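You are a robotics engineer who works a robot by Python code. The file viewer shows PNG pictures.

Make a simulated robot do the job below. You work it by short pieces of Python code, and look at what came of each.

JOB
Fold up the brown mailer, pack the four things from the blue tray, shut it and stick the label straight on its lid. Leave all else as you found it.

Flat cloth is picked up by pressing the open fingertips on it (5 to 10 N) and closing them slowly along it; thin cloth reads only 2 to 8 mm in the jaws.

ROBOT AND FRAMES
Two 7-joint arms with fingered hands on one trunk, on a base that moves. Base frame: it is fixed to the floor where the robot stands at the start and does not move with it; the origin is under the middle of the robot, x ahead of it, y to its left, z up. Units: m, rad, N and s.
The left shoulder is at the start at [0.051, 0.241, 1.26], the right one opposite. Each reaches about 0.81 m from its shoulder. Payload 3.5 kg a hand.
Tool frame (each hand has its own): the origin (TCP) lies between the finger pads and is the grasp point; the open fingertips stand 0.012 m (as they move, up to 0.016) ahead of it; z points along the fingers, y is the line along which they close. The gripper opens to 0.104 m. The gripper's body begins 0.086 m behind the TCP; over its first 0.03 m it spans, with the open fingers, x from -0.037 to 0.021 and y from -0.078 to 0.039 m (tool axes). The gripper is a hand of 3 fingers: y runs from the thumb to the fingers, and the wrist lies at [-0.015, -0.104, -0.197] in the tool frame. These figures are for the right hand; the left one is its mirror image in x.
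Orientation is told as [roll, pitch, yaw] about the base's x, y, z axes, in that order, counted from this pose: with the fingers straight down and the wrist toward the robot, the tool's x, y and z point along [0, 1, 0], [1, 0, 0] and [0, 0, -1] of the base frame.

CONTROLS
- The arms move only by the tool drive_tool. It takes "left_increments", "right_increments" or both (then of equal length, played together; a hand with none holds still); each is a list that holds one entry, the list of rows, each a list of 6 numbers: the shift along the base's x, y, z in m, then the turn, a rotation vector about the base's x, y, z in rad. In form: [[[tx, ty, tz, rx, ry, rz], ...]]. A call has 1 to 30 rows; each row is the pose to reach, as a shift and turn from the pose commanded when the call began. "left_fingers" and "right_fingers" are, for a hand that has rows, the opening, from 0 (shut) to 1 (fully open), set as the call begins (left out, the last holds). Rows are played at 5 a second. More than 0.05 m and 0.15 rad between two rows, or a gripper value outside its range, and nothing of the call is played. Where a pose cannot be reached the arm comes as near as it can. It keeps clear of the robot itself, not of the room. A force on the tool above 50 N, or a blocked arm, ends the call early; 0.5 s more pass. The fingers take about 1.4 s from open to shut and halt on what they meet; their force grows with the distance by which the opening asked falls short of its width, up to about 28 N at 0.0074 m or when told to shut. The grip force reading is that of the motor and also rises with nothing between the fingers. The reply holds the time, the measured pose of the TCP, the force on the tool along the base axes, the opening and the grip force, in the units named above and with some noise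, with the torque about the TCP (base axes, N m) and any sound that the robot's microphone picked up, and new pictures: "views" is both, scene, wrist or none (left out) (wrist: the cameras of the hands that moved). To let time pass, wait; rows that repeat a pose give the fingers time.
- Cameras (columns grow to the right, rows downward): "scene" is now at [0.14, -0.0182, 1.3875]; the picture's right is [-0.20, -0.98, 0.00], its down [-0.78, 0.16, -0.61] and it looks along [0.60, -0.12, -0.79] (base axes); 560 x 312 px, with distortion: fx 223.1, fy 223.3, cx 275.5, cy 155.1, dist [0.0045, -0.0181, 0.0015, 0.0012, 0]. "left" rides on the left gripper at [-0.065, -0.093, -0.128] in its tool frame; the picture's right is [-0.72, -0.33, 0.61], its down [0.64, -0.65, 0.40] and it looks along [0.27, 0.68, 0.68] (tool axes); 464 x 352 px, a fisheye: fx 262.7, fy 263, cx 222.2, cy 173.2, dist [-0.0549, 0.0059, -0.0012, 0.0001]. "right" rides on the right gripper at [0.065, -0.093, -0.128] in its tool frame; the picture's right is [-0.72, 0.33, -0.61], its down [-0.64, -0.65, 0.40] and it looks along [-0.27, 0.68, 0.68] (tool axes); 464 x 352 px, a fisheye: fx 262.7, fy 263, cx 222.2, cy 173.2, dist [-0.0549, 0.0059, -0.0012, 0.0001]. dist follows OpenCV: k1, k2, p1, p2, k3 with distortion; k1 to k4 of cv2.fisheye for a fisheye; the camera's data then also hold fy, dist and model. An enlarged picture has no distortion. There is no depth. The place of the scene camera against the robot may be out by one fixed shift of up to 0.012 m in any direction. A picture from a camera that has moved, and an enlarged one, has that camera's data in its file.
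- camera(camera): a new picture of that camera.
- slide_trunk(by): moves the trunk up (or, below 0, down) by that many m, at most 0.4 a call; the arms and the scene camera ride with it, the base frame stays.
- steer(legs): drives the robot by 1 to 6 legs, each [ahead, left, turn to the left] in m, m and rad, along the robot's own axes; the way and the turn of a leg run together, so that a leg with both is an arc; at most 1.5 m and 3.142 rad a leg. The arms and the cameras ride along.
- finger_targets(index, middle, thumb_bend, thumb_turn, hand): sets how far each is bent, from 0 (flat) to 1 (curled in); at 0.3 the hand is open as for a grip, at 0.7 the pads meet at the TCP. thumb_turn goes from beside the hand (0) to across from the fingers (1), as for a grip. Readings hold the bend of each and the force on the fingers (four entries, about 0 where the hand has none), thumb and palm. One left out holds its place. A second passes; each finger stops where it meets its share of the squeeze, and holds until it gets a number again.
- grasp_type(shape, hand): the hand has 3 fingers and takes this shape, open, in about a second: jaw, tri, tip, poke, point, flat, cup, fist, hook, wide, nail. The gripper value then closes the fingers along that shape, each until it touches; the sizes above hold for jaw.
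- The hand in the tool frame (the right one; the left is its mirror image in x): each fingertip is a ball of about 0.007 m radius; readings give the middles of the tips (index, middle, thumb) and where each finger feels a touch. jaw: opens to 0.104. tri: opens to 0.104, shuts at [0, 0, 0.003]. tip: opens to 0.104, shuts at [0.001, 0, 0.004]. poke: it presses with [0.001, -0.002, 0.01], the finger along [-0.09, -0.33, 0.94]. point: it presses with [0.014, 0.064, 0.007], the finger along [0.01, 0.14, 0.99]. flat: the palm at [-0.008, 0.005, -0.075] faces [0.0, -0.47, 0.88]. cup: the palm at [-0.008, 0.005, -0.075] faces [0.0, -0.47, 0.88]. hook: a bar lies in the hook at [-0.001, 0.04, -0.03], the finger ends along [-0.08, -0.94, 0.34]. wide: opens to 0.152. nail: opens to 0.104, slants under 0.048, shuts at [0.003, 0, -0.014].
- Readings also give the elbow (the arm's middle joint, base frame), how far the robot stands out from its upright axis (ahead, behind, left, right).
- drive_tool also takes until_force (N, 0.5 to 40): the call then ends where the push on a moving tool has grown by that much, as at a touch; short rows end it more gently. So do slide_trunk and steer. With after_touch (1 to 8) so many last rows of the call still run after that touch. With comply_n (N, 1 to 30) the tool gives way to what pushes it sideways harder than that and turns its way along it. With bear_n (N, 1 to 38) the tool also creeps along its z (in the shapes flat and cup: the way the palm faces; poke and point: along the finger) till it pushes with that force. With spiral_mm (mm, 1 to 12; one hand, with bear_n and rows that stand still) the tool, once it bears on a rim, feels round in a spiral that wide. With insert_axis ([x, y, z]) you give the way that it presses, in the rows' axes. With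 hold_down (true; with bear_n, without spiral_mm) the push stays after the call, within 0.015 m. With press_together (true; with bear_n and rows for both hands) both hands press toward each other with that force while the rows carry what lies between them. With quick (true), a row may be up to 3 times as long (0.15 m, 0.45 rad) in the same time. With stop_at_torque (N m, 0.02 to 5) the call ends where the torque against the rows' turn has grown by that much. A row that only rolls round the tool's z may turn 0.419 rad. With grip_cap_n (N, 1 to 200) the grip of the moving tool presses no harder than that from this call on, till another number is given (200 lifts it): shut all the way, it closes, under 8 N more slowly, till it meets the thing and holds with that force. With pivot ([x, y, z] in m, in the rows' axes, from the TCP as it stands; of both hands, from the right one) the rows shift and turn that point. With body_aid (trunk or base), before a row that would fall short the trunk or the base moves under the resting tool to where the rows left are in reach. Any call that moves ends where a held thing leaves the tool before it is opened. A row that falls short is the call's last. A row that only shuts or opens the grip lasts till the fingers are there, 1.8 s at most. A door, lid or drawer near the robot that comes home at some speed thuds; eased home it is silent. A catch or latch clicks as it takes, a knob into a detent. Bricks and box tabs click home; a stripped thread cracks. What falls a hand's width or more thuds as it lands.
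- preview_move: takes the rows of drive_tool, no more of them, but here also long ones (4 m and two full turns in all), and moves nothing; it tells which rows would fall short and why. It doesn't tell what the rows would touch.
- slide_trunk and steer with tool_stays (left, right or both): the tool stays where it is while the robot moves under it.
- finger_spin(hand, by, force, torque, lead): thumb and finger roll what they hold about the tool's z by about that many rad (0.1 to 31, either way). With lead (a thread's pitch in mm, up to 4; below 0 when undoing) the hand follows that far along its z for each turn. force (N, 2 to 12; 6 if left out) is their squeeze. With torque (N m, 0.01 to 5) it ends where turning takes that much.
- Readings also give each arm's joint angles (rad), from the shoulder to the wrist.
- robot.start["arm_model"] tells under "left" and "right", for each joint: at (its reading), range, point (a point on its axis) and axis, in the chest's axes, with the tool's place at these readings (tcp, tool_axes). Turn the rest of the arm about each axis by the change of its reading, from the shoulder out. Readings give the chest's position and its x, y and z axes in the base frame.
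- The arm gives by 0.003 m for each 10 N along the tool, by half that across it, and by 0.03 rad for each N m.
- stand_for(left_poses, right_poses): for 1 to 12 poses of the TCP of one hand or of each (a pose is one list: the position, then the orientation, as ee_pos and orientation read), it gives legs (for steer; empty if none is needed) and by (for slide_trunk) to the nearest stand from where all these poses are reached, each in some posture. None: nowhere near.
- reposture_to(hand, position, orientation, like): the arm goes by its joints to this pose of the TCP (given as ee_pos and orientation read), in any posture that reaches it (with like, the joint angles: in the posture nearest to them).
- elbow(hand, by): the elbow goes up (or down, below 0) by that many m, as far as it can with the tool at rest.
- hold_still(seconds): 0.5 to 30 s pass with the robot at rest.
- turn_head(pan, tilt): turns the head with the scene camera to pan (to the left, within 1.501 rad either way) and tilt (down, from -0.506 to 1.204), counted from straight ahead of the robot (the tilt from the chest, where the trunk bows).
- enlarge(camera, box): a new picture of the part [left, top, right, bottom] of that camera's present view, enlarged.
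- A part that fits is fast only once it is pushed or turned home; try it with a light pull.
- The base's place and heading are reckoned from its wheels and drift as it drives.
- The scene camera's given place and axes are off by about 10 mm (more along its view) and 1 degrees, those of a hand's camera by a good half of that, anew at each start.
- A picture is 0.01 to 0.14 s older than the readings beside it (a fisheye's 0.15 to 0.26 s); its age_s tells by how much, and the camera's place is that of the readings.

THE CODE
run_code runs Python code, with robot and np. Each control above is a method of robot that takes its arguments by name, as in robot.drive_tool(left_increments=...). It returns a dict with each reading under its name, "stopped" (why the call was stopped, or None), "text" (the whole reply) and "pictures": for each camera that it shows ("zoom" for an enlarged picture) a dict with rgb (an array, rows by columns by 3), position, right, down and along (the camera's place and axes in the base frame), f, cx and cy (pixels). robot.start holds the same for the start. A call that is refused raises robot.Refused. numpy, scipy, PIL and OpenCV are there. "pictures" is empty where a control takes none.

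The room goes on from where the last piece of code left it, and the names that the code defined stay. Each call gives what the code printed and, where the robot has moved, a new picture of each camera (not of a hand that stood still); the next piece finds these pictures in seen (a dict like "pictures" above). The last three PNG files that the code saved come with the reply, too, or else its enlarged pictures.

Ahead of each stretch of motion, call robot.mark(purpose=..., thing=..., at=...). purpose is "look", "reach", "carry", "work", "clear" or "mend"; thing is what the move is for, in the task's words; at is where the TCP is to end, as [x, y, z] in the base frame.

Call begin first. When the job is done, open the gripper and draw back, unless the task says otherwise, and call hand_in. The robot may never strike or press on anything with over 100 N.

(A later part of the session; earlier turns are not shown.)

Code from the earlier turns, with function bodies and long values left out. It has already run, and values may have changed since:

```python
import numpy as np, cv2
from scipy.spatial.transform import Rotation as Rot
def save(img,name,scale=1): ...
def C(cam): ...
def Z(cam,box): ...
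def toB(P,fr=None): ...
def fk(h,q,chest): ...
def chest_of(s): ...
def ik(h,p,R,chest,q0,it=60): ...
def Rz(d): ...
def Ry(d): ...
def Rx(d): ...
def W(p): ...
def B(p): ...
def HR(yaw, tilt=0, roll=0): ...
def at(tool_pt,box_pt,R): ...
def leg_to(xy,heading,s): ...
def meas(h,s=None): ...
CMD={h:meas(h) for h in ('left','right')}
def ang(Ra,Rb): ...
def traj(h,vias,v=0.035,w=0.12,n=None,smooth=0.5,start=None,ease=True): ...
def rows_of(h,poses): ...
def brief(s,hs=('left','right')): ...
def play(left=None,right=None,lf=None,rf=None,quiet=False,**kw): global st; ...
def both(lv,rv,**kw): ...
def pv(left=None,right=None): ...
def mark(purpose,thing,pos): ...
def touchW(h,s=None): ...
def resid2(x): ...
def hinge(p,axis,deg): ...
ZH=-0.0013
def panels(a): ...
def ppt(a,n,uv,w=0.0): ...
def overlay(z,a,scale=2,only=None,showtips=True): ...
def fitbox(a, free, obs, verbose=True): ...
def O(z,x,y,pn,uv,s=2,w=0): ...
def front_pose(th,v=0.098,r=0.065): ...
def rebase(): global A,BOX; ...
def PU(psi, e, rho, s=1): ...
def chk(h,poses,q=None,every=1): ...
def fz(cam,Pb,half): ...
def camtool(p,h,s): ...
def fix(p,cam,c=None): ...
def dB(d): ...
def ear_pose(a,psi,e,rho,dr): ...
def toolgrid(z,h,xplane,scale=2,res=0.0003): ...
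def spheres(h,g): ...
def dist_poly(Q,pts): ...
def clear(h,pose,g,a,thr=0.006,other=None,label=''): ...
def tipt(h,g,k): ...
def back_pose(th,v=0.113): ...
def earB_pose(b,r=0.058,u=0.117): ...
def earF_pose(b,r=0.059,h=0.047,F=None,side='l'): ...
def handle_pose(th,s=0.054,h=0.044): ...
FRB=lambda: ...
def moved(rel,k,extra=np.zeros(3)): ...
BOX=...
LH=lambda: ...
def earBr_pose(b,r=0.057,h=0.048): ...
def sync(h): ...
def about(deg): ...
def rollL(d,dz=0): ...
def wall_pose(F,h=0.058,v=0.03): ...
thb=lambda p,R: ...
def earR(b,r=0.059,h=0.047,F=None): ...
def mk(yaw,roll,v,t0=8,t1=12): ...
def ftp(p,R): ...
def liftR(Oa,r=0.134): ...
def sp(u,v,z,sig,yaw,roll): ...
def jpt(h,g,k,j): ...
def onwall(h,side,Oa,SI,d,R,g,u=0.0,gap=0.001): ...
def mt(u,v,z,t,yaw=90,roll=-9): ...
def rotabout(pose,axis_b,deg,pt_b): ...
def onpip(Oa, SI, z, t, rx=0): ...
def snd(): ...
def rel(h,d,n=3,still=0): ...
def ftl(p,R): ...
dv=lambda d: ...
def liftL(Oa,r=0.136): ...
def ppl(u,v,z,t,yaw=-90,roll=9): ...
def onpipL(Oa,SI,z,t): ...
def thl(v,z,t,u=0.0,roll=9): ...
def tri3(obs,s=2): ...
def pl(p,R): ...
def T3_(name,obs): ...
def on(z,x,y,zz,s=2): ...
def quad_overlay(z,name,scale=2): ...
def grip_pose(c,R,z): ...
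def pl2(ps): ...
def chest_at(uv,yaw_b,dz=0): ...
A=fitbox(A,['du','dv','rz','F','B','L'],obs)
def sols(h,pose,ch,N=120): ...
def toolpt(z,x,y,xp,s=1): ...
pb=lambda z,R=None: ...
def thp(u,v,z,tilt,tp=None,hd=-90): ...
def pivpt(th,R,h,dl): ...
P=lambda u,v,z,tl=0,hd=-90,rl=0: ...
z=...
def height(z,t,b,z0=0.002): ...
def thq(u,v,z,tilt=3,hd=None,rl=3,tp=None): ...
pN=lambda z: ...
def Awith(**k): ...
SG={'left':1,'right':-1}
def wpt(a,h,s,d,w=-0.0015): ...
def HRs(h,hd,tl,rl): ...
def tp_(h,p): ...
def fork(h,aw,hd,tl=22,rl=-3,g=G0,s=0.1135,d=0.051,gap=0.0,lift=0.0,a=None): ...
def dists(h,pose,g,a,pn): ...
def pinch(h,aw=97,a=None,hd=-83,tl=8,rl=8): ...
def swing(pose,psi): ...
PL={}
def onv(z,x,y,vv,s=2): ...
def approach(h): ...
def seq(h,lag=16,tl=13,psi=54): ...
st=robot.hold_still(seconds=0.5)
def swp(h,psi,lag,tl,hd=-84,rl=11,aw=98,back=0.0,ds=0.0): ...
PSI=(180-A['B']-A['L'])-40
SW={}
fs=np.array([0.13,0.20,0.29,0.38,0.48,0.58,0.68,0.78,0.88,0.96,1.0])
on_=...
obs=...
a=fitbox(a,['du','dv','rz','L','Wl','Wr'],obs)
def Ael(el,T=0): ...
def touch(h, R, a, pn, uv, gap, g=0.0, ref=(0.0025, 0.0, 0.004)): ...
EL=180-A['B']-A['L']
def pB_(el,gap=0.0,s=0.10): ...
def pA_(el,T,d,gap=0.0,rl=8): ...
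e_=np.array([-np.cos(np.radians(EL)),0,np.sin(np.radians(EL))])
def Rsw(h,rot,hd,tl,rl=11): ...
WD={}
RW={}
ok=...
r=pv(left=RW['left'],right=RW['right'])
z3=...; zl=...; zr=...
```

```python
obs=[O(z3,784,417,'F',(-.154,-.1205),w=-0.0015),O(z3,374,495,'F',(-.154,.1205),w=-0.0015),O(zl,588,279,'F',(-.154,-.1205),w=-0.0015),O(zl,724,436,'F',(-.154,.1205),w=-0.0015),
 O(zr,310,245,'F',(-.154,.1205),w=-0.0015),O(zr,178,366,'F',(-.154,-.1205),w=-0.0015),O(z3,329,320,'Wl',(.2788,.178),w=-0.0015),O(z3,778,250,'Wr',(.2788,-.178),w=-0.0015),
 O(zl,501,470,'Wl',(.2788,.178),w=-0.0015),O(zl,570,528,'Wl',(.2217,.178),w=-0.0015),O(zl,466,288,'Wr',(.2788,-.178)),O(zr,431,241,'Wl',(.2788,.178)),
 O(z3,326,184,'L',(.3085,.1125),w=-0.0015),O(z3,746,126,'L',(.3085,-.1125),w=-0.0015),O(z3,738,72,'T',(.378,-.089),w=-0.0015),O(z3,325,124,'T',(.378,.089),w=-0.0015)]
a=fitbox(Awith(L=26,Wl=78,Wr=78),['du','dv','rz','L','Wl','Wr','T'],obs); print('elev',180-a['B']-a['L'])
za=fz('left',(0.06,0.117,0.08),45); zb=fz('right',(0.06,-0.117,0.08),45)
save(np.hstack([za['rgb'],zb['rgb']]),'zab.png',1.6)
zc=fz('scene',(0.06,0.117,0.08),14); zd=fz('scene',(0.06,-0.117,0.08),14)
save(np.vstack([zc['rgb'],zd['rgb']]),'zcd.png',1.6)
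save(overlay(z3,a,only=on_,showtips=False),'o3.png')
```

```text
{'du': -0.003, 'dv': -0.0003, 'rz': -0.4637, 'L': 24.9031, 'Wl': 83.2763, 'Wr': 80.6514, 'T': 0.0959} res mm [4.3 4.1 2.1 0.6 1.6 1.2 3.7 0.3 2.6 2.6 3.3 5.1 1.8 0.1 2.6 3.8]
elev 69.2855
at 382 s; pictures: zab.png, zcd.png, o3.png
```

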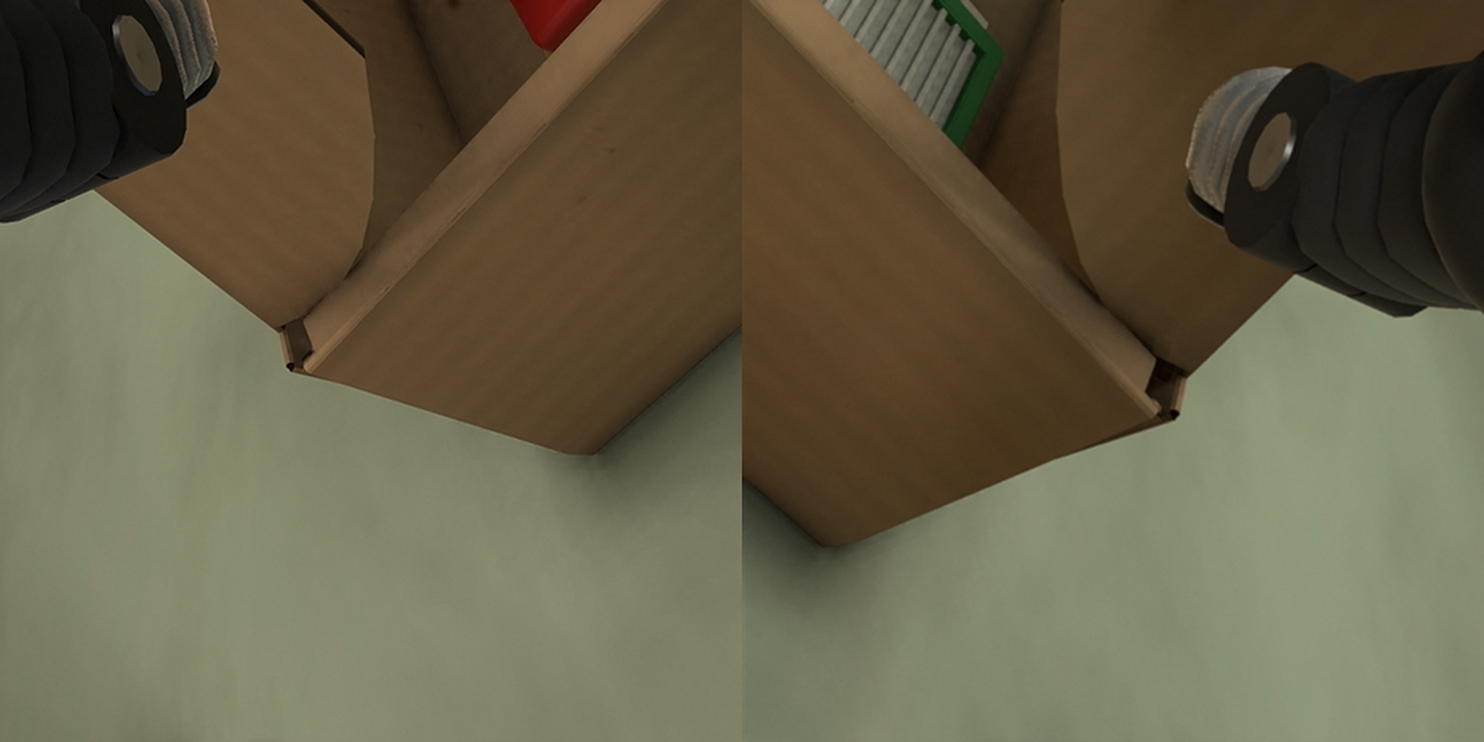

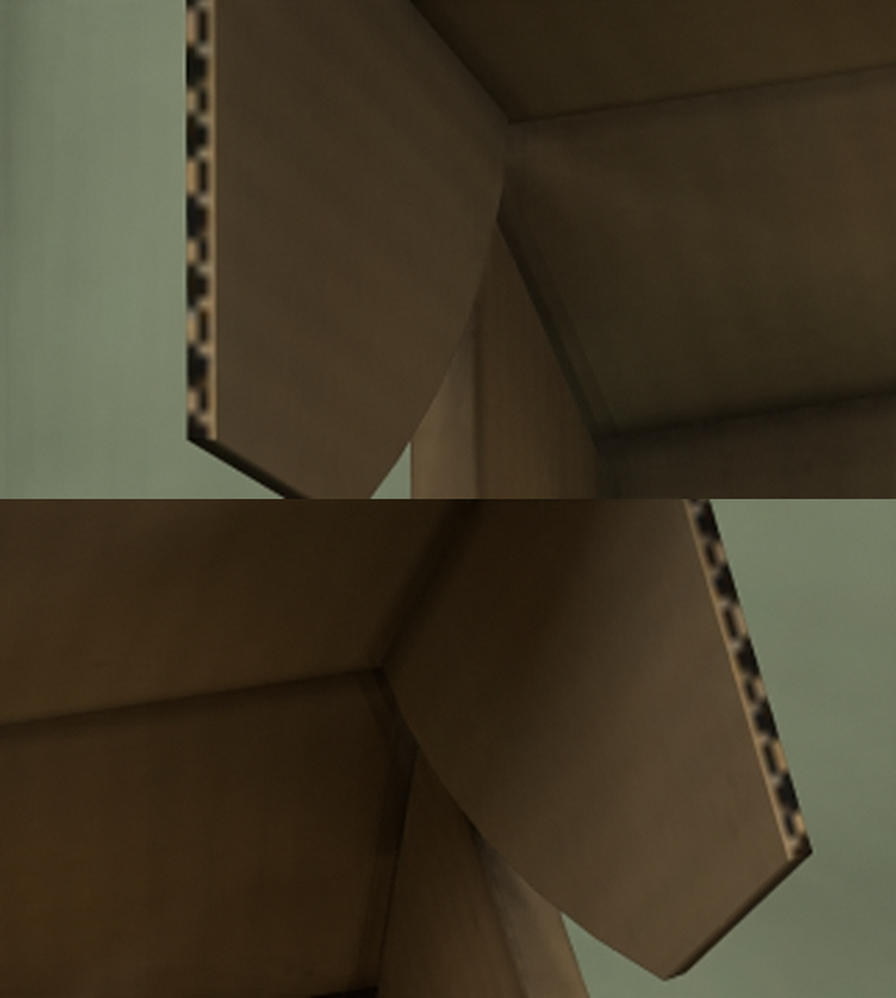

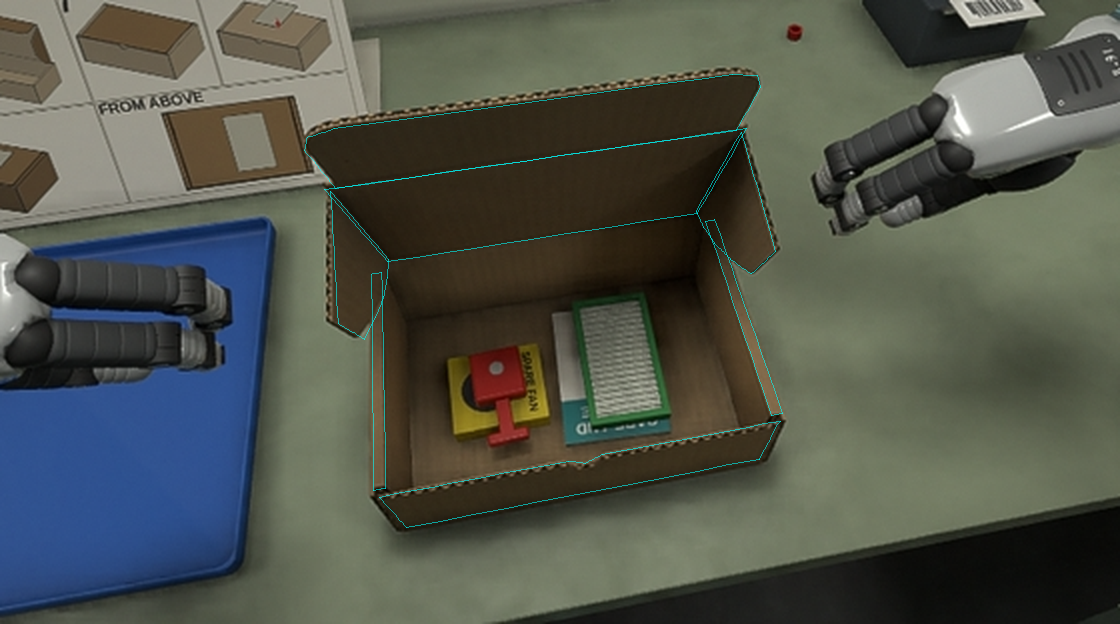

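```python
A.update(a); A['T']=0; rebase(); HP=ppt(A,'L',(0.155,0),ZH); EL=180-A['B']-A['L']
from scipy.optimize import brentq
LL=0.1535; RB_=0.0085
def ballc(el,aa,d):
    e=np.radians(el); t=np.radians(el-aa)
    return LL*np.array([-np.cos(e),np.sin(e)])+d*np.array([-np.cos(t),np.sin(t)])+RB_*np.array([np.sin(t),np.cos(t)])
def geo(Cc,el):
    e=np.radians(el); w=Cc-LL*np.array([-np.cos(e),np.sin(e)]); r=np.linalg.norm(w); d=np.sqrt(max(r*r-RB_**2,1e-8))
    t=np.degrees(np.arctan2(w[1],-w[0])-np.arctan2(RB_,d)); return el-t,d
def sim(path,mu,fw,verbose=False):
    el=EL; am=0; a0,d0=geo(path[0],el); pm=54.5; out=[]
    for Cc in path[1:]:
        def need(el2):
            aa,d=geo(Cc,el2); tt=0.0049*min(aa,0.45*max(aa,am)+6.6) if aa>0 else 1e-6; ps=94.2-el2
            R=0.0051*(ps-0.55*(max(ps,pm)-12))-0.03*np.cos(np.radians(el2))+fw*np.tanh((el-el2)/0.05)
            N=tt/d; r=np.radians(aa)
            slip=(d0+0.007*np.radians((aa-el2)-(a0-el)))-d
            ph=mu*np.tanh(slip/0.0002)
            return N*(d+LL*np.cos(r)-ph*(LL*np.sin(r)+RB_*0))-R,N,ph,aa,d
        g=np.linspace(el+4,el-12,161); v=[need(x)[0] for x in g]; k=next((i for i in range(160) if v[i]>0>=v[i+1]),None)
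        if k is None: out.append(None); break
        e2=brentq(lambda x:need(x)[0],g[k+1],g[k]); _,N,ph,aa,d=need(e2); t=np.radians(e2-aa)
        F=-N*np.array([np.sin(t),np.cos(t)])-ph*N*np.array([-np.cos(t),np.sin(t)])
        el,a0,d0=e2,aa,d; am=max(am,aa); pm=max(pm,94.2-el); out.append((el,aa,d,F[0],F[1],abs(F[0])/(2.2-F[1])))
    return out
def mkpath(keys,n=80):
    K=np.array(keys,float); s=np.linspace(0,len(K)-1,n); return [ballc(*[np.interp(x,range(len(K)),K[:,j]) for j in range(3)]) for x in s]
for keys in ([(EL,0,.060),(58,15,.060),(50,35,.059),(46,60,.058),(46,85,.057),(46,106,.056)],[(EL,0,.060),(55,12,.060),(44,30,.060),(40,55,.060),(40,82,.059),(40,106,.058)]):
    print(keys)
    for mu in (0.4,0.6,0.9):
        for fw in (0.04,0.15):
            o=sim(mkpath(keys),mu,fw); print(' mu',mu,'fw',fw,' | '.join('%.0f %.0f %.0f Fh%.1f r%.2f'%(x[0],x[1],x[2]*1000,x[3],x[5]) if x else 'X' for x in o[14::16]), 'min el %.0f'%min(x[0] for x in o if x))
```

```text
[(69.2855, 0, 0.06), (58, 15, 0.06), (50, 35, 0.059), (46, 60, 0.058), (46, 85, 0.057), (46, 106, 0.056)]
 mu 0.4 fw 0.04 56 6 60 Fh-0.3 r0.10 | 43 9 55 Fh-0.2 r0.06 | 32 9 41 Fh-0.0 r0.01 | 25 5 22 Fh0.0 r0.01 | 22 1 3 Fh0.0 r0.00 min el 22
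 mu 0.4 fw 0.15 58 12 60 Fh-0.5 r0.16 | 47 22 56 Fh-0.1 r0.02 | 33 14 41 Fh0.1 r0.02 | 26 8 22 Fh0.2 r0.04 | 22 1 3 Fh0.0 r0.01 min el 22
 mu 0.6 fw 0.04 56 6 60 Fh-0.2 r0.08 | 43 9 55 Fh-0.1 r0.02 | 32 9 41 Fh0.2 r0.05 | 25 6 22 Fh0.3 r0.08 | 22 1 3 Fh0.3 r0.07 min el 22
 mu 0.6 fw 0.15 58 13 60 Fh-0.4 r0.12 | 48 27 57 Fh0.3 r0.07 | 44 55 54 Fh1.6 r0.34 | 44 83 53 Fh4.0 r0.94 | 45 106 54 Fh4.5 r1.10 min el 44
 mu 0.9 fw 0.04 56 6 60 Fh-0.1 r0.05 | 43 10 55 Fh0.2 r0.05 | 32 9 41 Fh0.5 r0.14 | 25 6 22 Fh0.6 r0.17 | 22 1 3 Fh0.7 r0.17 min el 22
 mu 0.9 fw 0.15 59 15 60 Fh-0.2 r0.06 | 51 36 60 Fh0.7 r0.16 | 48 63 61 Fh1.6 r0.34 | 48 87 62 Fh3.6 r0.90 | 49 107 63 Fh4.0 r1.07 min el 48
[(69.2855, 0, 0.06), (55, 12, 0.06), (44, 30, 0.06), (40, 55, 0.06), (40, 82, 0.059), (40, 106, 0.058)]
 mu 0.4 fw 0.04 54 6 60 Fh-0.3 r0.10 | 39 10 57 Fh-0.1 r0.04 | 27 10 46 Fh0.1 r0.03 | 20 7 25 Fh0.2 r0.06 | 15 1 3 Fh0.2 r0.05 min el 15
 mu 0.4 fw 0.15 56 14 60 Fh-0.5 r0.15 | 44 27 59 Fh0.1 r0.02 | 29 16 46 Fh0.3 r0.08 | 20 10 25 Fh0.4 r0.10 | 15 1 3 Fh0.3 r0.07 min el 15
 mu 0.6 fw 0.04 54 6 60 Fh-0.2 r0.08 | 39 11 57 Fh0.0 r0.01 | 27 10 46 Fh0.3 r0.09 | 20 7 25 Fh0.5 r0.13 | 15 1 3 Fh0.5 r0.13 min el 15
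 mu 0.6 fw 0.15 57 15 60 Fh-0.4 r0.12 | 45 31 60 Fh0.3 r0.08 | 41 56 62 Fh1.4 r0.31 | 41 83 61 Fh3.5 r0.91 | 42 106 62 Fh4.1 r1.19 min el 41
 mu 0.9 fw 0.04 54 7 60 Fh-0.1 r0.05 | 39 11 57 Fh0.3 r0.09 | 28 11 46 Fh0.7 r0.19 | 20 7 25 Fh0.9 r0.23 | 15 1 3 Fh0.9 r0.23 min el 15
 mu 0.9 fw 0.15 57 16 60 Fh-0.2 r0.07 | 46 34 62 Fh0.5 r0.11 | 42 59 64 Fh1.4 r0.31 | 42 84 64 Fh3.4 r0.95 | 43 107 66 Fh4.0 r1.18 min el 42
at 382 s; pictures: none, as the robot has not moved
```

```python
THO=np.array([0.0,-0.059,0.0022]); VA,VB=0.03,-0.005
def Ael(el,T=0,**k): return Awith(L=180-A['B']-el,T=T,**k)
def RA(rl,tl=6,yw=-7): return Rot.from_rotvec(dv((0,-1,0))*np.radians(rl)).as_matrix()@HR(-90+yw,tl,0)
def pinA(el,aa,beta,rl,gap=0.0,w=-0.0022):
    c=ppt(Ael(el,aa),'T',(0.378,VA),w); b=np.radians(min(beta,el-aa+90))
    over=max(0,beta-(el-aa+90)); t=np.radians(el-aa)
    c=c+(0.0060+gap)*np.array([-np.cos(b),0,np.sin(b)])-0.007*np.radians(over)*np.array([-np.cos(t),0,np.sin(t)])
    R=RA(rl); return (at(THO,c,R),R)
def RB2(rl,tl=10): return Rot.from_rotvec(dv((0,-1,0))*np.radians(rl)).as_matrix()@HR(90,tl,0)
def pB_(el,gap=0.0,s=0.06,rl=-10):
    R=RB2(rl); return (at(THO,ppt(Ael(el),'L',(0.155+s,VB),-0.003-0.0065-gap),R),R)
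KA=[(EL,0,69,4),(67,4,68,5),(65.5,12,66,7),(65,26,62,11),(65,45,56,16),(65,65,52,20),(65,85,50,22),(65,104,50,22)]
for el,aa,be,rl in KA:
    ps=pinA(el,aa,be,rl); print(el,aa,B(ps[0]+ps[1]@THO).round(4)); clear('left',ps,1.0,Ael(el,aa),thr=0.008,other=('right',pB_(EL,0.001),1.0),label='    ')
clear('right',pB_(EL,0.001),1.0,Ael(EL),thr=0.012,label='B')
AP={}
hov=pinA(EL,0,69,4,gap=0.012)
AP['left']=[(W((-0.05,0.17,0.285)),HR(-92,16,12)),(W((-0.02,0.07,0.325)),HR(-96,8,6)),hov]
AP['right']=[(W((0.03,-0.215,0.185)),HR(90,20,-4)),(W((0.105,-0.17,0.18)),HR(90,14,6)),(W((0.115,-0.01,0.165)),RB2(-10)),pB_(EL,0.010)]
RW={h:traj(h,AP[h],v=0.035,w=0.12,n=13,smooth=0.4) for h in PL}
for k in range(13):
    for h in PL: clear(h,RW[h][k],min(1,0.25+0.2*(k+1)),A,thr=0.008,other=('right',RW['right'][k],1.0) if h=='left' else None,label='%d %s'%(k,h))
r=pv(left=RW['left']+[pinA(*k) for k in KA]+[pinA(45,104,40,22),pinA(30,104,25,22)],right=RW['right']+[pB_(EL,0.001)]*8+[pB_(45),pB_(30)])
```

```text
69.2855 0 [0.0044 0.03   0.289 ]
     {'t_tip|T': -2, 'm_tip|OTHER': 2, 't_dist|T': 3, 'm_dist|OTHER': 5}
67 4 [-0.0084  0.03    0.2837]
     {'t_tip|T': -2, 't_dist|T': 3}
65.5 12 [-0.0222  0.03    0.2761]
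     {'t_tip|T': -2, 't_dist|T': 3}
65 26 [-0.0366  0.03    0.2634]
     {'t_tip|T': -2, 't_dist|T': 3}
65 45 [-0.0487  0.03    0.2432]
     {'t_tip|T': -2, 't_dist|T': 3}
65 65 [-0.0535  0.03    0.2192]
     {'t_tip|T': -2, 't_dist|T': 2}
65 85 [-0.0498  0.03    0.1953]
     {'t_tip|T': -2, 't_dist|T': 2}
65 104 [-0.0388  0.03    0.1752]
     {'t_tip|T': -2, 't_dist|T': 2}
B {'cam|T': -10, 't_tip|L': 0, 't_dist|L': 2, 'i_tip|L': 6, 'i_dist|L': 8, 'i_tip|Wl': 8, 'i_dist|Wl': 10, 't_mid|L': 12}
0 left {}
0 right {}
1 left {}
1 right {}
2 left {}
2 right {}
3 left {}
3 right {}
4 left {}
4 right {}
5 left {}
5 right {}
6 left {}
6 right {}
7 left {}
7 right {}
8 left {}
8 right {}
9 left {}
9 right {}
10 left {}
10 right {}
11 left {}
11 right {'cam|T': 7}
12 left {}
12 right {'cam|T': -1}
PREVIEW 23 rows: every row is in reach
left fingertips at the last pose, as now bent (base frame): [[0.565, 0.054, 0.89], [0.581, 0.056, 0.896], [0.565, 0.095, 0.891]]
right fingertips at the last pose, as now bent (base frame): [[0.65, 0.204, 0.926], [0.666, 0.209, 0.923], [0.666, 0.166, 0.919]]
at 382 s; pictures: scene
```

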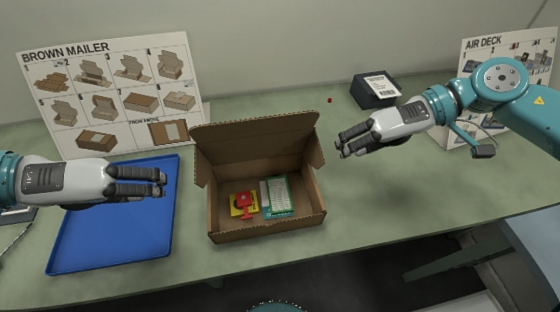

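```python
import inspect
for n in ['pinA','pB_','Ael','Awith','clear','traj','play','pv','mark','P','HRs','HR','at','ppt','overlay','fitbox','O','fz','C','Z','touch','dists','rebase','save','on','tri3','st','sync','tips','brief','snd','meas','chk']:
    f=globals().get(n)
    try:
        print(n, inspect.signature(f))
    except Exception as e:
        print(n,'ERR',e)
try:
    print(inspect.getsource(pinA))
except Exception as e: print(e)
print(A); print(BOX); print(EL,HP,THO,VA,VB)
print(KA)
z=C('scene'); save(z['rgb'],'s0',2)
```

```text
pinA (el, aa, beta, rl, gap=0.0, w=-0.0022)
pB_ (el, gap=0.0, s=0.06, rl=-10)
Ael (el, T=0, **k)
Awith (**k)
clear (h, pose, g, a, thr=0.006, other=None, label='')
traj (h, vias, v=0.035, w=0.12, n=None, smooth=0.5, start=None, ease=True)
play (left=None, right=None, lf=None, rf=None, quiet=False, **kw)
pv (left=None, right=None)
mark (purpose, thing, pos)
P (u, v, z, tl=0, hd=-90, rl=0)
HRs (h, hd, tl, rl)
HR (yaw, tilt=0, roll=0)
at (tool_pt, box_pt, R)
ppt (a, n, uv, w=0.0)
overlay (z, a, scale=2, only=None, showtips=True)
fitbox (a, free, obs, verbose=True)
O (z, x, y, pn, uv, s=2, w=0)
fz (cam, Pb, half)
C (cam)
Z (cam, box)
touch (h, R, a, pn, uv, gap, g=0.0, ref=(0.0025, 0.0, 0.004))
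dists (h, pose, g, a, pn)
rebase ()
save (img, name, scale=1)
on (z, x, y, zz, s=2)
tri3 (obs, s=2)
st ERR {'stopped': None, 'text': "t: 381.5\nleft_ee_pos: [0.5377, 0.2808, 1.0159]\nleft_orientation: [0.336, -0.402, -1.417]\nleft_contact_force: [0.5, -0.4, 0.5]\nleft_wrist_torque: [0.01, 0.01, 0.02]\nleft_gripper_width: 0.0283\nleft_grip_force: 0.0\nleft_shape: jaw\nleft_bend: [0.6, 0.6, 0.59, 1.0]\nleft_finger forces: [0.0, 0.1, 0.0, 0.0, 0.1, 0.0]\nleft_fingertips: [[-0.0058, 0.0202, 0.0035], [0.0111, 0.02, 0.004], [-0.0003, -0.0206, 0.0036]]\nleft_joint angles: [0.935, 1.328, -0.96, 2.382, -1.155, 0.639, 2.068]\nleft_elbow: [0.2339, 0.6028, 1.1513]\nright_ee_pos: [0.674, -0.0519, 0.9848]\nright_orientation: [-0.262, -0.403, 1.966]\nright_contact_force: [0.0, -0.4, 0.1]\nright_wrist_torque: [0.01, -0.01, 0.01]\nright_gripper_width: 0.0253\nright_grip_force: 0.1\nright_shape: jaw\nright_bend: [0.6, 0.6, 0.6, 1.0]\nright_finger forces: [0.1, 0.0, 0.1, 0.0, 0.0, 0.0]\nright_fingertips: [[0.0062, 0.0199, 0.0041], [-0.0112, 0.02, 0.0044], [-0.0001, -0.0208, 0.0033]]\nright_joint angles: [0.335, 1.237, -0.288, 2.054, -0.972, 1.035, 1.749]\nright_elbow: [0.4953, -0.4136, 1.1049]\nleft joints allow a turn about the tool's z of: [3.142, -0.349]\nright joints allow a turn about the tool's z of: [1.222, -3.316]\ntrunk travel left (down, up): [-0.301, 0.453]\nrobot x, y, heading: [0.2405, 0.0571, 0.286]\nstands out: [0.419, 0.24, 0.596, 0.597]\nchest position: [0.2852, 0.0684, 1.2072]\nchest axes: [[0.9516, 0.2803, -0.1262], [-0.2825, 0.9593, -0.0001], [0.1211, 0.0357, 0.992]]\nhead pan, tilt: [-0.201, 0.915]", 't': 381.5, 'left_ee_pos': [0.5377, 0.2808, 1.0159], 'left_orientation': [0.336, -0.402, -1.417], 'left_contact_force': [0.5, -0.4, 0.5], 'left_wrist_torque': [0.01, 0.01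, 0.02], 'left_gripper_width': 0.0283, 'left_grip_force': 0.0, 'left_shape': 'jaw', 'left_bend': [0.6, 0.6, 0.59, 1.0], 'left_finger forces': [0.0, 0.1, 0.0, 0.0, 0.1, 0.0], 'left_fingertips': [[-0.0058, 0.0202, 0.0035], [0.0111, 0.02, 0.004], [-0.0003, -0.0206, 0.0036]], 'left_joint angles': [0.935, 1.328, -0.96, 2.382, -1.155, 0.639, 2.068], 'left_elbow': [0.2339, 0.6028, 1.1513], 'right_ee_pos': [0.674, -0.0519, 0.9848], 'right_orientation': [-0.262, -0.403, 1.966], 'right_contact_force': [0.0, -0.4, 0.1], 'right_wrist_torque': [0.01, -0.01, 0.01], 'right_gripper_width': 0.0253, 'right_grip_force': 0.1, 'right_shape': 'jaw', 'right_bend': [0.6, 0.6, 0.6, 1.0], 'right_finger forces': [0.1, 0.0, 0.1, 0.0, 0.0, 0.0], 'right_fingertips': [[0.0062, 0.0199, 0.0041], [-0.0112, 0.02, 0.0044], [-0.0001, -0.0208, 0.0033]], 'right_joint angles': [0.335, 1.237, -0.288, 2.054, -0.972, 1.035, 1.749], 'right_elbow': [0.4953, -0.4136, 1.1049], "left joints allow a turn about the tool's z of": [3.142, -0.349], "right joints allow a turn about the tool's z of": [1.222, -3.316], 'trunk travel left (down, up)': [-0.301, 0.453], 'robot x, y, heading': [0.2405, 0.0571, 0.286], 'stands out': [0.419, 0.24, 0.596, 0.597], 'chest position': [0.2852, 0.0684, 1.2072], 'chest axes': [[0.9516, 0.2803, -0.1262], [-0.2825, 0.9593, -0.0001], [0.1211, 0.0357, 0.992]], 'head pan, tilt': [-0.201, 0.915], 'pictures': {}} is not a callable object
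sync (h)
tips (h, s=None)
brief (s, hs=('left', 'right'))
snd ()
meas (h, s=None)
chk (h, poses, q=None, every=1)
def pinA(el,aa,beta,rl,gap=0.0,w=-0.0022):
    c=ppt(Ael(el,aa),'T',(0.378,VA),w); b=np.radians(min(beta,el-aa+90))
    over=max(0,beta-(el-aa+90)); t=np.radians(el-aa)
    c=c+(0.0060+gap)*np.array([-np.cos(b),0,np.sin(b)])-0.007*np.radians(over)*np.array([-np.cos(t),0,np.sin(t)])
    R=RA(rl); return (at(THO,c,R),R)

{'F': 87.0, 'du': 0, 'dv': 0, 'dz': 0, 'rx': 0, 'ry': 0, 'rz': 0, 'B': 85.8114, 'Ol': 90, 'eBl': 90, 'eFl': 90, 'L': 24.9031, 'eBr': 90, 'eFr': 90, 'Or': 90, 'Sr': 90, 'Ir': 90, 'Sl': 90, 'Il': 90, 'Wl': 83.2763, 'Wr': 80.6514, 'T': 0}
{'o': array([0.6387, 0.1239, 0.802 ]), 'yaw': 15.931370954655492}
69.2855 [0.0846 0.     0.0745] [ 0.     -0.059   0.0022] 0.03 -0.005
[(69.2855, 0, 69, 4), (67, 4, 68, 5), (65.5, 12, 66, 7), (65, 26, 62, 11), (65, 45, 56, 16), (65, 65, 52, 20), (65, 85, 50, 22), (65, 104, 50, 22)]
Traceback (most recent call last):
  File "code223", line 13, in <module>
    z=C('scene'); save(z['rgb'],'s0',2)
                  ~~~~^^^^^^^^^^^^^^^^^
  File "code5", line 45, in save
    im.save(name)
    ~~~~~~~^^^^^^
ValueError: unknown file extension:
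at 382 s; pictures: none, as the robot has not moved
```

```python
z=C('scene'); save(z['rgb'],'s0.png',2)
```

```text
at 382 s; pictures: s0.png
```

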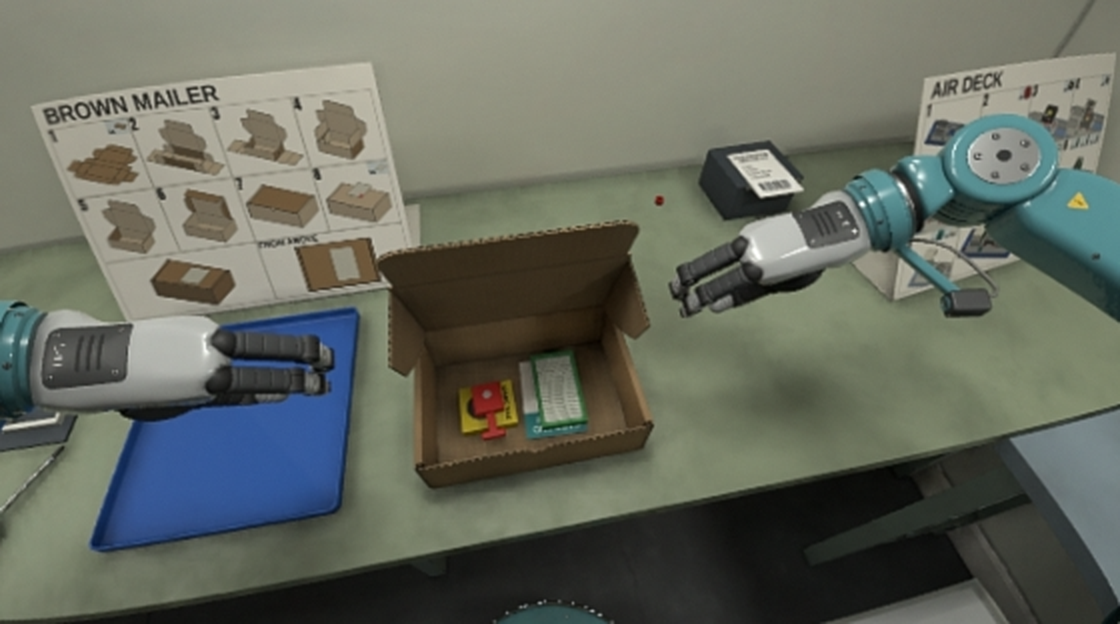

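```python
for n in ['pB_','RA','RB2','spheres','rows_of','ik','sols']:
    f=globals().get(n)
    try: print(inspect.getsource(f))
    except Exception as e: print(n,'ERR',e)
print(type(AP), [len(x) for x in AP.values()] if isinstance(AP,dict) else len(AP))
for h in AP:
    print(h)
    for p,R in AP[h]: print(B(p).round(3), (Rz(-BOX['yaw'])@R).round(2).T.tolist())
z=Z('scene',[170,90,350,260]); save(overlay(z,A,only=on_),'s1.png')
```

```text
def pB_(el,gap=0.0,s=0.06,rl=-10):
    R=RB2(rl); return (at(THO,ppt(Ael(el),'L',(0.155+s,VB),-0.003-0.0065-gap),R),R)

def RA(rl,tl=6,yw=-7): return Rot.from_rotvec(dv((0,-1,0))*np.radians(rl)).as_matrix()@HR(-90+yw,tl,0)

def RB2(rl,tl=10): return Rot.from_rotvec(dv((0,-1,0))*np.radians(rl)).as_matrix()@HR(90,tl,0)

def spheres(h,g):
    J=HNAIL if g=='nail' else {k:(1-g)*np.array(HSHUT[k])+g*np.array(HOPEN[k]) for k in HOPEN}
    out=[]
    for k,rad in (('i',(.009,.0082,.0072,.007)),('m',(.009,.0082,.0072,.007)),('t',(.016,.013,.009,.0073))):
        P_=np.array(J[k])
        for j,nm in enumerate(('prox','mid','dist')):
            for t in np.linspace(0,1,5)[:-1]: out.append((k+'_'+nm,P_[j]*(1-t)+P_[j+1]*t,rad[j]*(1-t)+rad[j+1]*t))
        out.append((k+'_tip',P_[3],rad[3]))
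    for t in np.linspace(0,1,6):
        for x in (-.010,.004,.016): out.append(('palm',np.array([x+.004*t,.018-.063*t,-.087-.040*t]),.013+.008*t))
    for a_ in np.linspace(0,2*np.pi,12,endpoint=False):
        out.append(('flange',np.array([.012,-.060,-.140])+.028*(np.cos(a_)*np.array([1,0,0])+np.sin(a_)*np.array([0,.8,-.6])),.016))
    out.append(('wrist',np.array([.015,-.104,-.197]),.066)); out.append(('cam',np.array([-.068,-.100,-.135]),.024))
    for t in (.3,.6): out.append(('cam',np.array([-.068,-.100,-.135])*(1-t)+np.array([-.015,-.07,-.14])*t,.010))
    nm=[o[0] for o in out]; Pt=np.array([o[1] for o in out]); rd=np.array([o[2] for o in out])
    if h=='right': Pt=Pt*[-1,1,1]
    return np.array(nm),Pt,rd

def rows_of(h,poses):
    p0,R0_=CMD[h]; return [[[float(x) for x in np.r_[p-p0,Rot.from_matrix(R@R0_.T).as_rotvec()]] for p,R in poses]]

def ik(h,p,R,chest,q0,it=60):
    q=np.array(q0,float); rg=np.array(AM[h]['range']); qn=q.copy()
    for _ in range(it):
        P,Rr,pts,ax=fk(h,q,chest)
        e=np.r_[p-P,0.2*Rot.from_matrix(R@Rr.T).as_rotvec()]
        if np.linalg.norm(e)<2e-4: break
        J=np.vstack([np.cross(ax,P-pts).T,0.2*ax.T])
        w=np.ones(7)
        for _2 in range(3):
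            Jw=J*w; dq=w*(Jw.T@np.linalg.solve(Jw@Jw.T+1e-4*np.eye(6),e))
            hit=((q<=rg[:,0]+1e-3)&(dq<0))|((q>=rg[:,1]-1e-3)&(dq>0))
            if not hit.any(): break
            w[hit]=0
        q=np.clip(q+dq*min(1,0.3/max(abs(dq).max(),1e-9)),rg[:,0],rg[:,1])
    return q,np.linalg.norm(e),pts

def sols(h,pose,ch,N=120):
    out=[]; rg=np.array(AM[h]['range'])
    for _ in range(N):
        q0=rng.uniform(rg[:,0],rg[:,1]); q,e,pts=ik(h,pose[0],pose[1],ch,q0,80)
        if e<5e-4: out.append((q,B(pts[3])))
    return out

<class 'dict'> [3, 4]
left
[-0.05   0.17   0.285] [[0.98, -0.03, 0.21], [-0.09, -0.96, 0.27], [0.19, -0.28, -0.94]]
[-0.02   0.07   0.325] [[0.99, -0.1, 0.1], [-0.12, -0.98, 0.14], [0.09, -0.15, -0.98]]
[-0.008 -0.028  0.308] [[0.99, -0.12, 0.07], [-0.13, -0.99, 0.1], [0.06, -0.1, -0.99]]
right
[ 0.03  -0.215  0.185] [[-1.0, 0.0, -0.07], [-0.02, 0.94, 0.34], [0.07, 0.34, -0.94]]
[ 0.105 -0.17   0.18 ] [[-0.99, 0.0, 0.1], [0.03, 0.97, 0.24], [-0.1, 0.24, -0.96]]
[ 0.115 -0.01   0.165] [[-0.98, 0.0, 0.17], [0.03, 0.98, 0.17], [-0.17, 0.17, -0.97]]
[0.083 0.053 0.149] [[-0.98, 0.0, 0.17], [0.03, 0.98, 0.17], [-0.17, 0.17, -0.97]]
at 382 s; pictures: s1.png
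```

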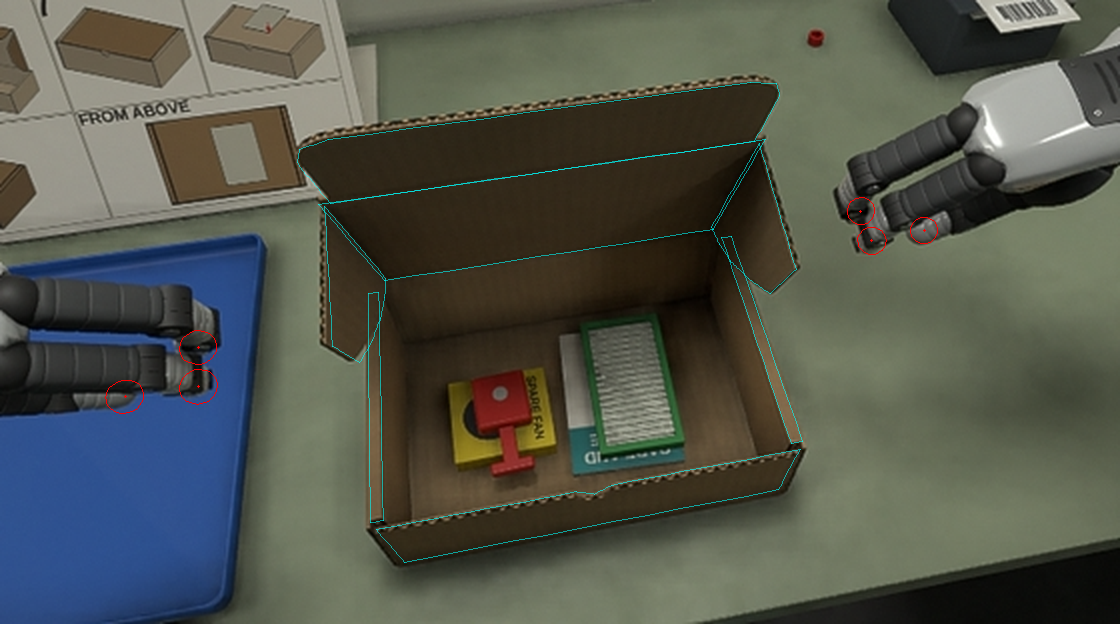

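```python
RLB=-22
for el,aa,be,rl in KA:
    a=Ael(el,aa); pl=pinA(el,aa,be,rl); pr=pB_(el,0,rl=RLB)
    clear('left',pl,1.0,a,0.012,other=('right',pr,1.0),label=f'L {el} {aa}')
    clear('right',pr,1.0,a,0.015,label='   R')
hovR=pB_(EL,0.012,rl=RLB); hovL=pinA(*KA[0],gap=0.012)
AP['right']=[AP['right'][0],(W((0.105,-0.17,0.18)),RB2(-12,14)),(W((0.118,-0.01,0.160)),RB2(RLB+2)),hovR]
AP['left'][-1]=hovL
RW={h:traj(h,AP[h],n=13) for h in AP}
for i in range(13):
    g=min(1,0.25+0.75*(i+1)/5)
    clear('left',RW['left'][i],g,A,0.015,other=('right',RW['right'][i],g),label=f'L{i}')
    clear('right',RW['right'][i],g,A,0.015,label=f'  R{i}')
r=pv(left=RW['left'],right=RW['right'])
chk('right',RW['right'],every=4); chk('left',RW['left'],every=4)
print(B(hovR[0]),B(hovL[0]))
```

```text
L 69.2855 0 {'t_tip|T': -2, 't_dist|T': 3, 'm_tip|T': 10}
   R {'t_tip|L': -1, 't_dist|L': 2, 'i_tip|L': 9, 'i_dist|L': 11, 'i_tip|Wl': 11, 'i_dist|Wl': 14}
L 67 4 {'t_tip|T': -2, 't_dist|T': 3, 'm_tip|T': 10}
   R {'t_tip|L': -1, 't_dist|L': 2, 'i_tip|L': 10, 'i_dist|L': 12, 'i_tip|Wl': 12, 'i_dist|Wl': 14}
L 65.5 12 {'t_tip|T': -2, 't_dist|T': 3, 'm_tip|T': 10}
   R {'t_tip|L': -1, 't_dist|L': 2, 'i_tip|L': 10, 'i_tip|Wl': 12, 'i_dist|L': 13, 'i_dist|Wl': 15}
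L 65 26 {'t_tip|T': -2, 't_dist|T': 3, 'm_tip|T': 10}
   R {'t_tip|L': -1, 't_dist|L': 2, 'i_tip|L': 11, 'i_dist|L': 13, 'i_tip|Wl': 13}
L 65 45 {'t_tip|T': -2, 't_dist|T': 3, 'm_tip|T': 10}
   R {'t_tip|L': -1, 't_dist|L': 2, 'i_tip|L': 11, 'i_dist|L': 13, 'i_tip|Wl': 13}
L 65 65 {'t_tip|T': -2, 't_dist|T': 2, 'm_tip|T': 10}
   R {'t_tip|L': -1, 't_dist|L': 2, 'i_tip|L': 11, 'i_dist|L': 13, 'i_tip|Wl': 13}
L 65 85 {'t_tip|T': -2, 't_dist|T': 2, 'm_tip|T': 9}
   R {'t_tip|L': -1, 't_dist|L': 2, 'i_tip|L': 11, 'i_dist|L': 13, 'i_tip|Wl': 13}
L 65 104 {'t_tip|T': -2, 't_dist|T': 2, 'm_tip|T': 9}
   R {'t_tip|L': -1, 't_dist|L': 2, 'i_tip|L': 11, 'i_dist|L': 13, 'i_tip|Wl': 13}
L0 {}
  R0 {}
L1 {}
  R1 {}
L2 {}
  R2 {}
L3 {}
  R3 {}
L4 {}
  R4 {}
L5 {}
  R5 {}
L6 {}
  R6 {}
L7 {}
  R7 {}
L8 {}
  R8 {}
L9 {}
  R9 {}
L10 {}
  R10 {}
L11 {'t_tip|T': 13}
  R11 {}
L12 {'t_tip|T': 10}
  R12 {'t_tip|L': 11, 't_dist|L': 14}
PREVIEW 13 rows: every row is in reach
left fingertips at the last pose, as now bent (base frame): [[0.637, 0.075, 1.108], [0.654, 0.077, 1.109], [0.637, 0.116, 1.105]]
right fingertips at the last pose, as now bent (base frame): [[0.697, 0.217, 0.953], [0.712, 0.222, 0.947], [0.711, 0.179, 0.945]]
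0 0.0000 [ 0.44  1.2  -0.34  1.97 -0.99  1.13  1.8 ] elb [-0.27 -0.47  0.3 ] wr [-0.013 -0.362  0.326] cam [-0.08  -0.325  0.252]
4 0.0001 [ 1.1   0.72 -0.72  1.29 -1.23  1.6   2.11] elb [-0.12 -0.38  0.29] wr [ 0.146 -0.318  0.339] cam [ 0.055 -0.29   0.292]
8 0.0000 [ 1.21  0.41 -0.86  1.12 -1.34  1.54  2.27] elb [-0.07 -0.3   0.29] wr [ 0.183 -0.189  0.325] cam [ 0.087 -0.164  0.288]
12 0.0000 [ 1.19  0.23 -0.94  1.12 -1.41  1.43  2.44] elb [-0.06 -0.24  0.27] wr [ 0.167 -0.084  0.307] cam [ 0.068 -0.061  0.276]
0 0.0000 [ 0.99  1.31 -0.95  2.39 -1.18  0.69  2.16] elb [-0.25  0.57  0.35] wr [-0.08   0.35   0.366] cam [-0.139  0.313  0.286]
4 0.0000 [ 1.38  0.97 -0.95  2.27 -1.28  1.08  2.67] elb [-0.15  0.52  0.36] wr [-0.047  0.287  0.465] cam [-0.116  0.263  0.387]
8 0.0000 [ 1.59  0.57 -1.09  2.01 -1.36  1.22  2.86] elb [-0.07  0.43  0.39] wr [-0.007  0.182  0.504] cam [-0.082  0.169  0.429]
12 0.0000 [ 1.63  0.3  -1.19  1.8  -1.45  1.2   2.91] elb [-0.04  0.35  0.39] wr [0.01  0.094 0.495] cam [-0.067  0.085  0.422]
[0.0869 0.0527 0.1493] [-0.0076 -0.028   0.308 ]
at 382 s; pictures: scene
```

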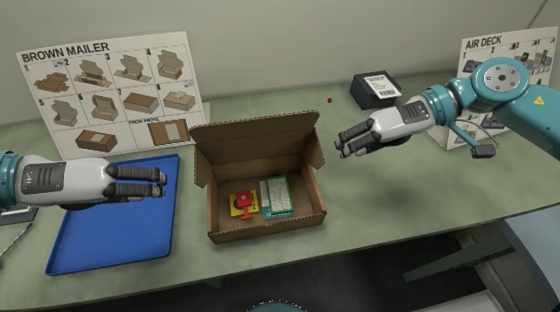

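```python
def armclear(h,poses,a,q=None,others=None,every=1):
    q=np.array(st[h+'_joint angles']) if q is None else q; ch=chest_of(st)
    aa=a if isinstance(a,list) else [a]*len(poses)
    for i,(p,R) in enumerate(poses):
        q,e,pts=ik(h,p,R,ch,q,120); _,_,pts,ax=fk(h,q,ch)
        wr=pts[5]; fa=ax[4]*np.sign(ax[4]@(pts[3]-wr)); L=(pts[3]-wr)@fa
        Q=B(np.array([wr+fa*L*t for t in np.linspace(0,1,20)]))
        d=min(dist_poly((Q-T[:3,3])@T[:3,:3],pp).min() for pn,(T,pp) in panels(aa[i]).items() if not pn.startswith('slot'))
        if i%every==0 or i==len(poses)-1: print(i,'e%.4f'%e,q.round(2),'fore',Q[0].round(3),Q[-1].round(3),'axis dist %.3f'%d)
    return q
for tl in (10,22,32):
    R=RB2(-20,tl); pose=(at(THO,ppt(Ael(EL),'L',(0.155+0.06,VB),-0.003-0.0065),R),R)
    print(tl); clear('right',pose,1.0,A,0.03); armclear('right',[RW['right'][4],RW['right'][8],pose],A,every=5)
```

```text
10
 {'t_tip|L': -1, 't_dist|L': 2, 'i_tip|L': 9, 'i_dist|L': 10, 'i_tip|Wl': 10, 'i_dist|Wl': 13, 'cam|T': 14, 't_mid|L': 15, 'i_mid|L': 19, 'm_tip|L': 20, 'm_tip|Wl': 21, 'm_dist|L': 23, 'm_dist|Wl': 24, 'i_mid|Wl': 25}
0 e0.0000 [ 1.1   0.72 -0.73  1.29 -1.22  1.6   2.11] fore [ 0.146 -0.318  0.339] [-0.111 -0.403  0.273] axis dist 0.248
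2 e0.0000 [ 1.16  0.28 -0.96  1.24 -1.43  1.38  2.47] fore [ 0.15  -0.084  0.305] [-0.051 -0.269  0.249] axis dist 0.077
22
 {'t_tip|L': -1, 't_dist|L': 2, 'cam|T': 4, 't_mid|L': 15, 'cam|L': 21, 'i_tip|L': 24, 'i_dist|L': 25, 'i_tip|Wl': 27, 'i_dist|Wl': 29}
0 e0.0000 [ 1.1   0.72 -0.73  1.29 -1.22  1.6   2.11] fore [ 0.146 -0.318  0.339] [-0.111 -0.403  0.273] axis dist 0.248
2 e0.0000 [ 1.06  0.34 -0.85  1.31 -1.34  1.29  2.4 ] fore [ 0.143 -0.122  0.286] [-0.071 -0.29   0.225] axis dist 0.089
32
 {'cam|T': -6, 't_tip|L': -1, 't_dist|L': 2, 'cam|L': 4, 'cam|Wr': 10, 't_mid|L': 14, 't_prox|L': 29}
0 e0.0000 [ 1.1   0.72 -0.73  1.29 -1.22  1.6   2.11] fore [ 0.146 -0.318  0.339] [-0.111 -0.403  0.273] axis dist 0.248
2 e0.0000 [ 0.96  0.38 -0.76  1.34 -1.25  1.22  2.32] fore [ 0.135 -0.149  0.265] [-0.09  -0.302  0.205] axis dist 0.093
at 382 s; pictures: none, as the robot has not moved
```

```python
def pB_(el,gap=0.0,s=0.06,rl=-25,tl=17):
    R=RB2(rl,tl); return (at(THO,ppt(Ael(el),'L',(0.155+s,VB),-0.003-0.0065-gap),R),R)
hovR=pB_(EL,0.012)
AP['right']=[AP['right'][0],(W((0.105,-0.17,0.18)),RB2(-14,19)),(W((0.118,-0.01,0.165)),RB2(-23,17)),hovR]
RW={h:traj(h,AP[h],n=13) for h in AP}
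bad=False
for i in range(13):
    g=min(1,0.25+0.75*(i+1)/5)
    r_=clear('right',RW['right'][i],g,A,0.02,other=('left',RW['left'][i],g),label=f'  R{i}')
    if r_ and min(r_.values())<8: bad=True
armclear('right',RW['right'],A,every=3)
r=pv(left=RW['left'],right=RW['right'])
if not bad and 'every row' in r['text']:
    mark('reach','tuck flap of the mailer lid',hovL[0])
    play(left=RW['left'],right=RW['right'],lf=1.0,rf=1.0)
    print(B(np.array(st['right_elbow'])),st['right_joint angles'],st['left_joint angles'])
    zs=Z('scene',[150,40,390,260]); save(overlay(zs,A,only=on_),'s1.png')
    zl=C('left'); save(overlay(zl,A,only=on_),'s2.png')
    zr=C('right'); save(overlay(zr,A,only=on_),'s3.png')
```

```text
R0 {}
  R1 {}
  R2 {}
  R3 {}
  R4 {}
  R5 {}
  R6 {}
  R7 {}
  R8 {}
  R9 {}
  R10 {}
  R11 {'t_tip|L': 18}
  R12 {'t_tip|L': 11, 't_dist|L': 14}
0 e0.0000 [ 0.44  1.2  -0.34  1.97 -0.99  1.13  1.8 ] fore [-0.013 -0.362  0.326] [-0.254 -0.496  0.289] axis dist 0.263
3 e0.0001 [ 0.95  0.86 -0.62  1.46 -1.13  1.52  2.04] fore [ 0.106 -0.353  0.331] [-0.151 -0.435  0.263] axis dist 0.269
6 e0.0000 [ 1.13  0.58 -0.76  1.17 -1.21  1.57  2.17] fore [ 0.169 -0.276  0.318] [-0.088 -0.365  0.262] axis dist 0.213
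9 e0.0000 [ 1.19  0.36 -0.84  1.04 -1.28  1.51  2.28] fore [ 0.19  -0.179  0.306] [-0.057 -0.299  0.261] axis dist 0.143
12 e0.0000 [ 1.16  0.25 -0.89  1.1  -1.32  1.4   2.41] fore [ 0.171 -0.107  0.292] [-0.054 -0.265  0.246] axis dist 0.089
PREVIEW 13 rows: every row is in reach
left fingertips at the last pose, as now bent (base frame): [[0.637, 0.075, 1.108], [0.654, 0.077, 1.109], [0.637, 0.116, 1.105]]
right fingertips at the last pose, as now bent (base frame): [[0.702, 0.217, 0.962], [0.716, 0.221, 0.955], [0.713, 0.179, 0.949]]
t 384.6 stopped: None
  left tcpB [-0.0075 -0.028   0.3072] err [ 0.0001  0.     -0.0008] 0.004 F [-0.5 -1.5 -0.1] w 0.098 g 0.0 ff [0.0, 0.0, 0.1, 0.1, 0.0, 0.0]
     tipsB [[-0.021, -0.0849, 0.3093], [-0.0037, -0.0876, 0.3092], [-0.0001, 0.0302, 0.3002]]
  right tcpB [0.0895 0.0513 0.1556] err [-0.0009  0.0006  0.0003] 0.003 F [0.3 0.6 0.7] w 0.1029 g 0.1 ff [0.1, 0.0, 0.0, 0.0, 0.0, 0.0]
     tipsB [[0.0898, 0.1079, 0.1713], [0.1048, 0.1092, 0.1628], [0.081, -0.0039, 0.1382]]
   | left joints allow a turn about the tool's z of: [5.934, 0.0]
   | right joints allow a turn about the tool's z of: [0.349, -0.524]
[-0.0654 -0.2484  0.2664] [1.168, 0.26, -0.925, 1.103, -1.3, 1.382, 2.403] [1.641, 0.3, -1.204, 1.801, -1.449, 1.187, 2.909]
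at 385 s; pictures: scene, right, left, s1.png, s2.png, s3.png
```

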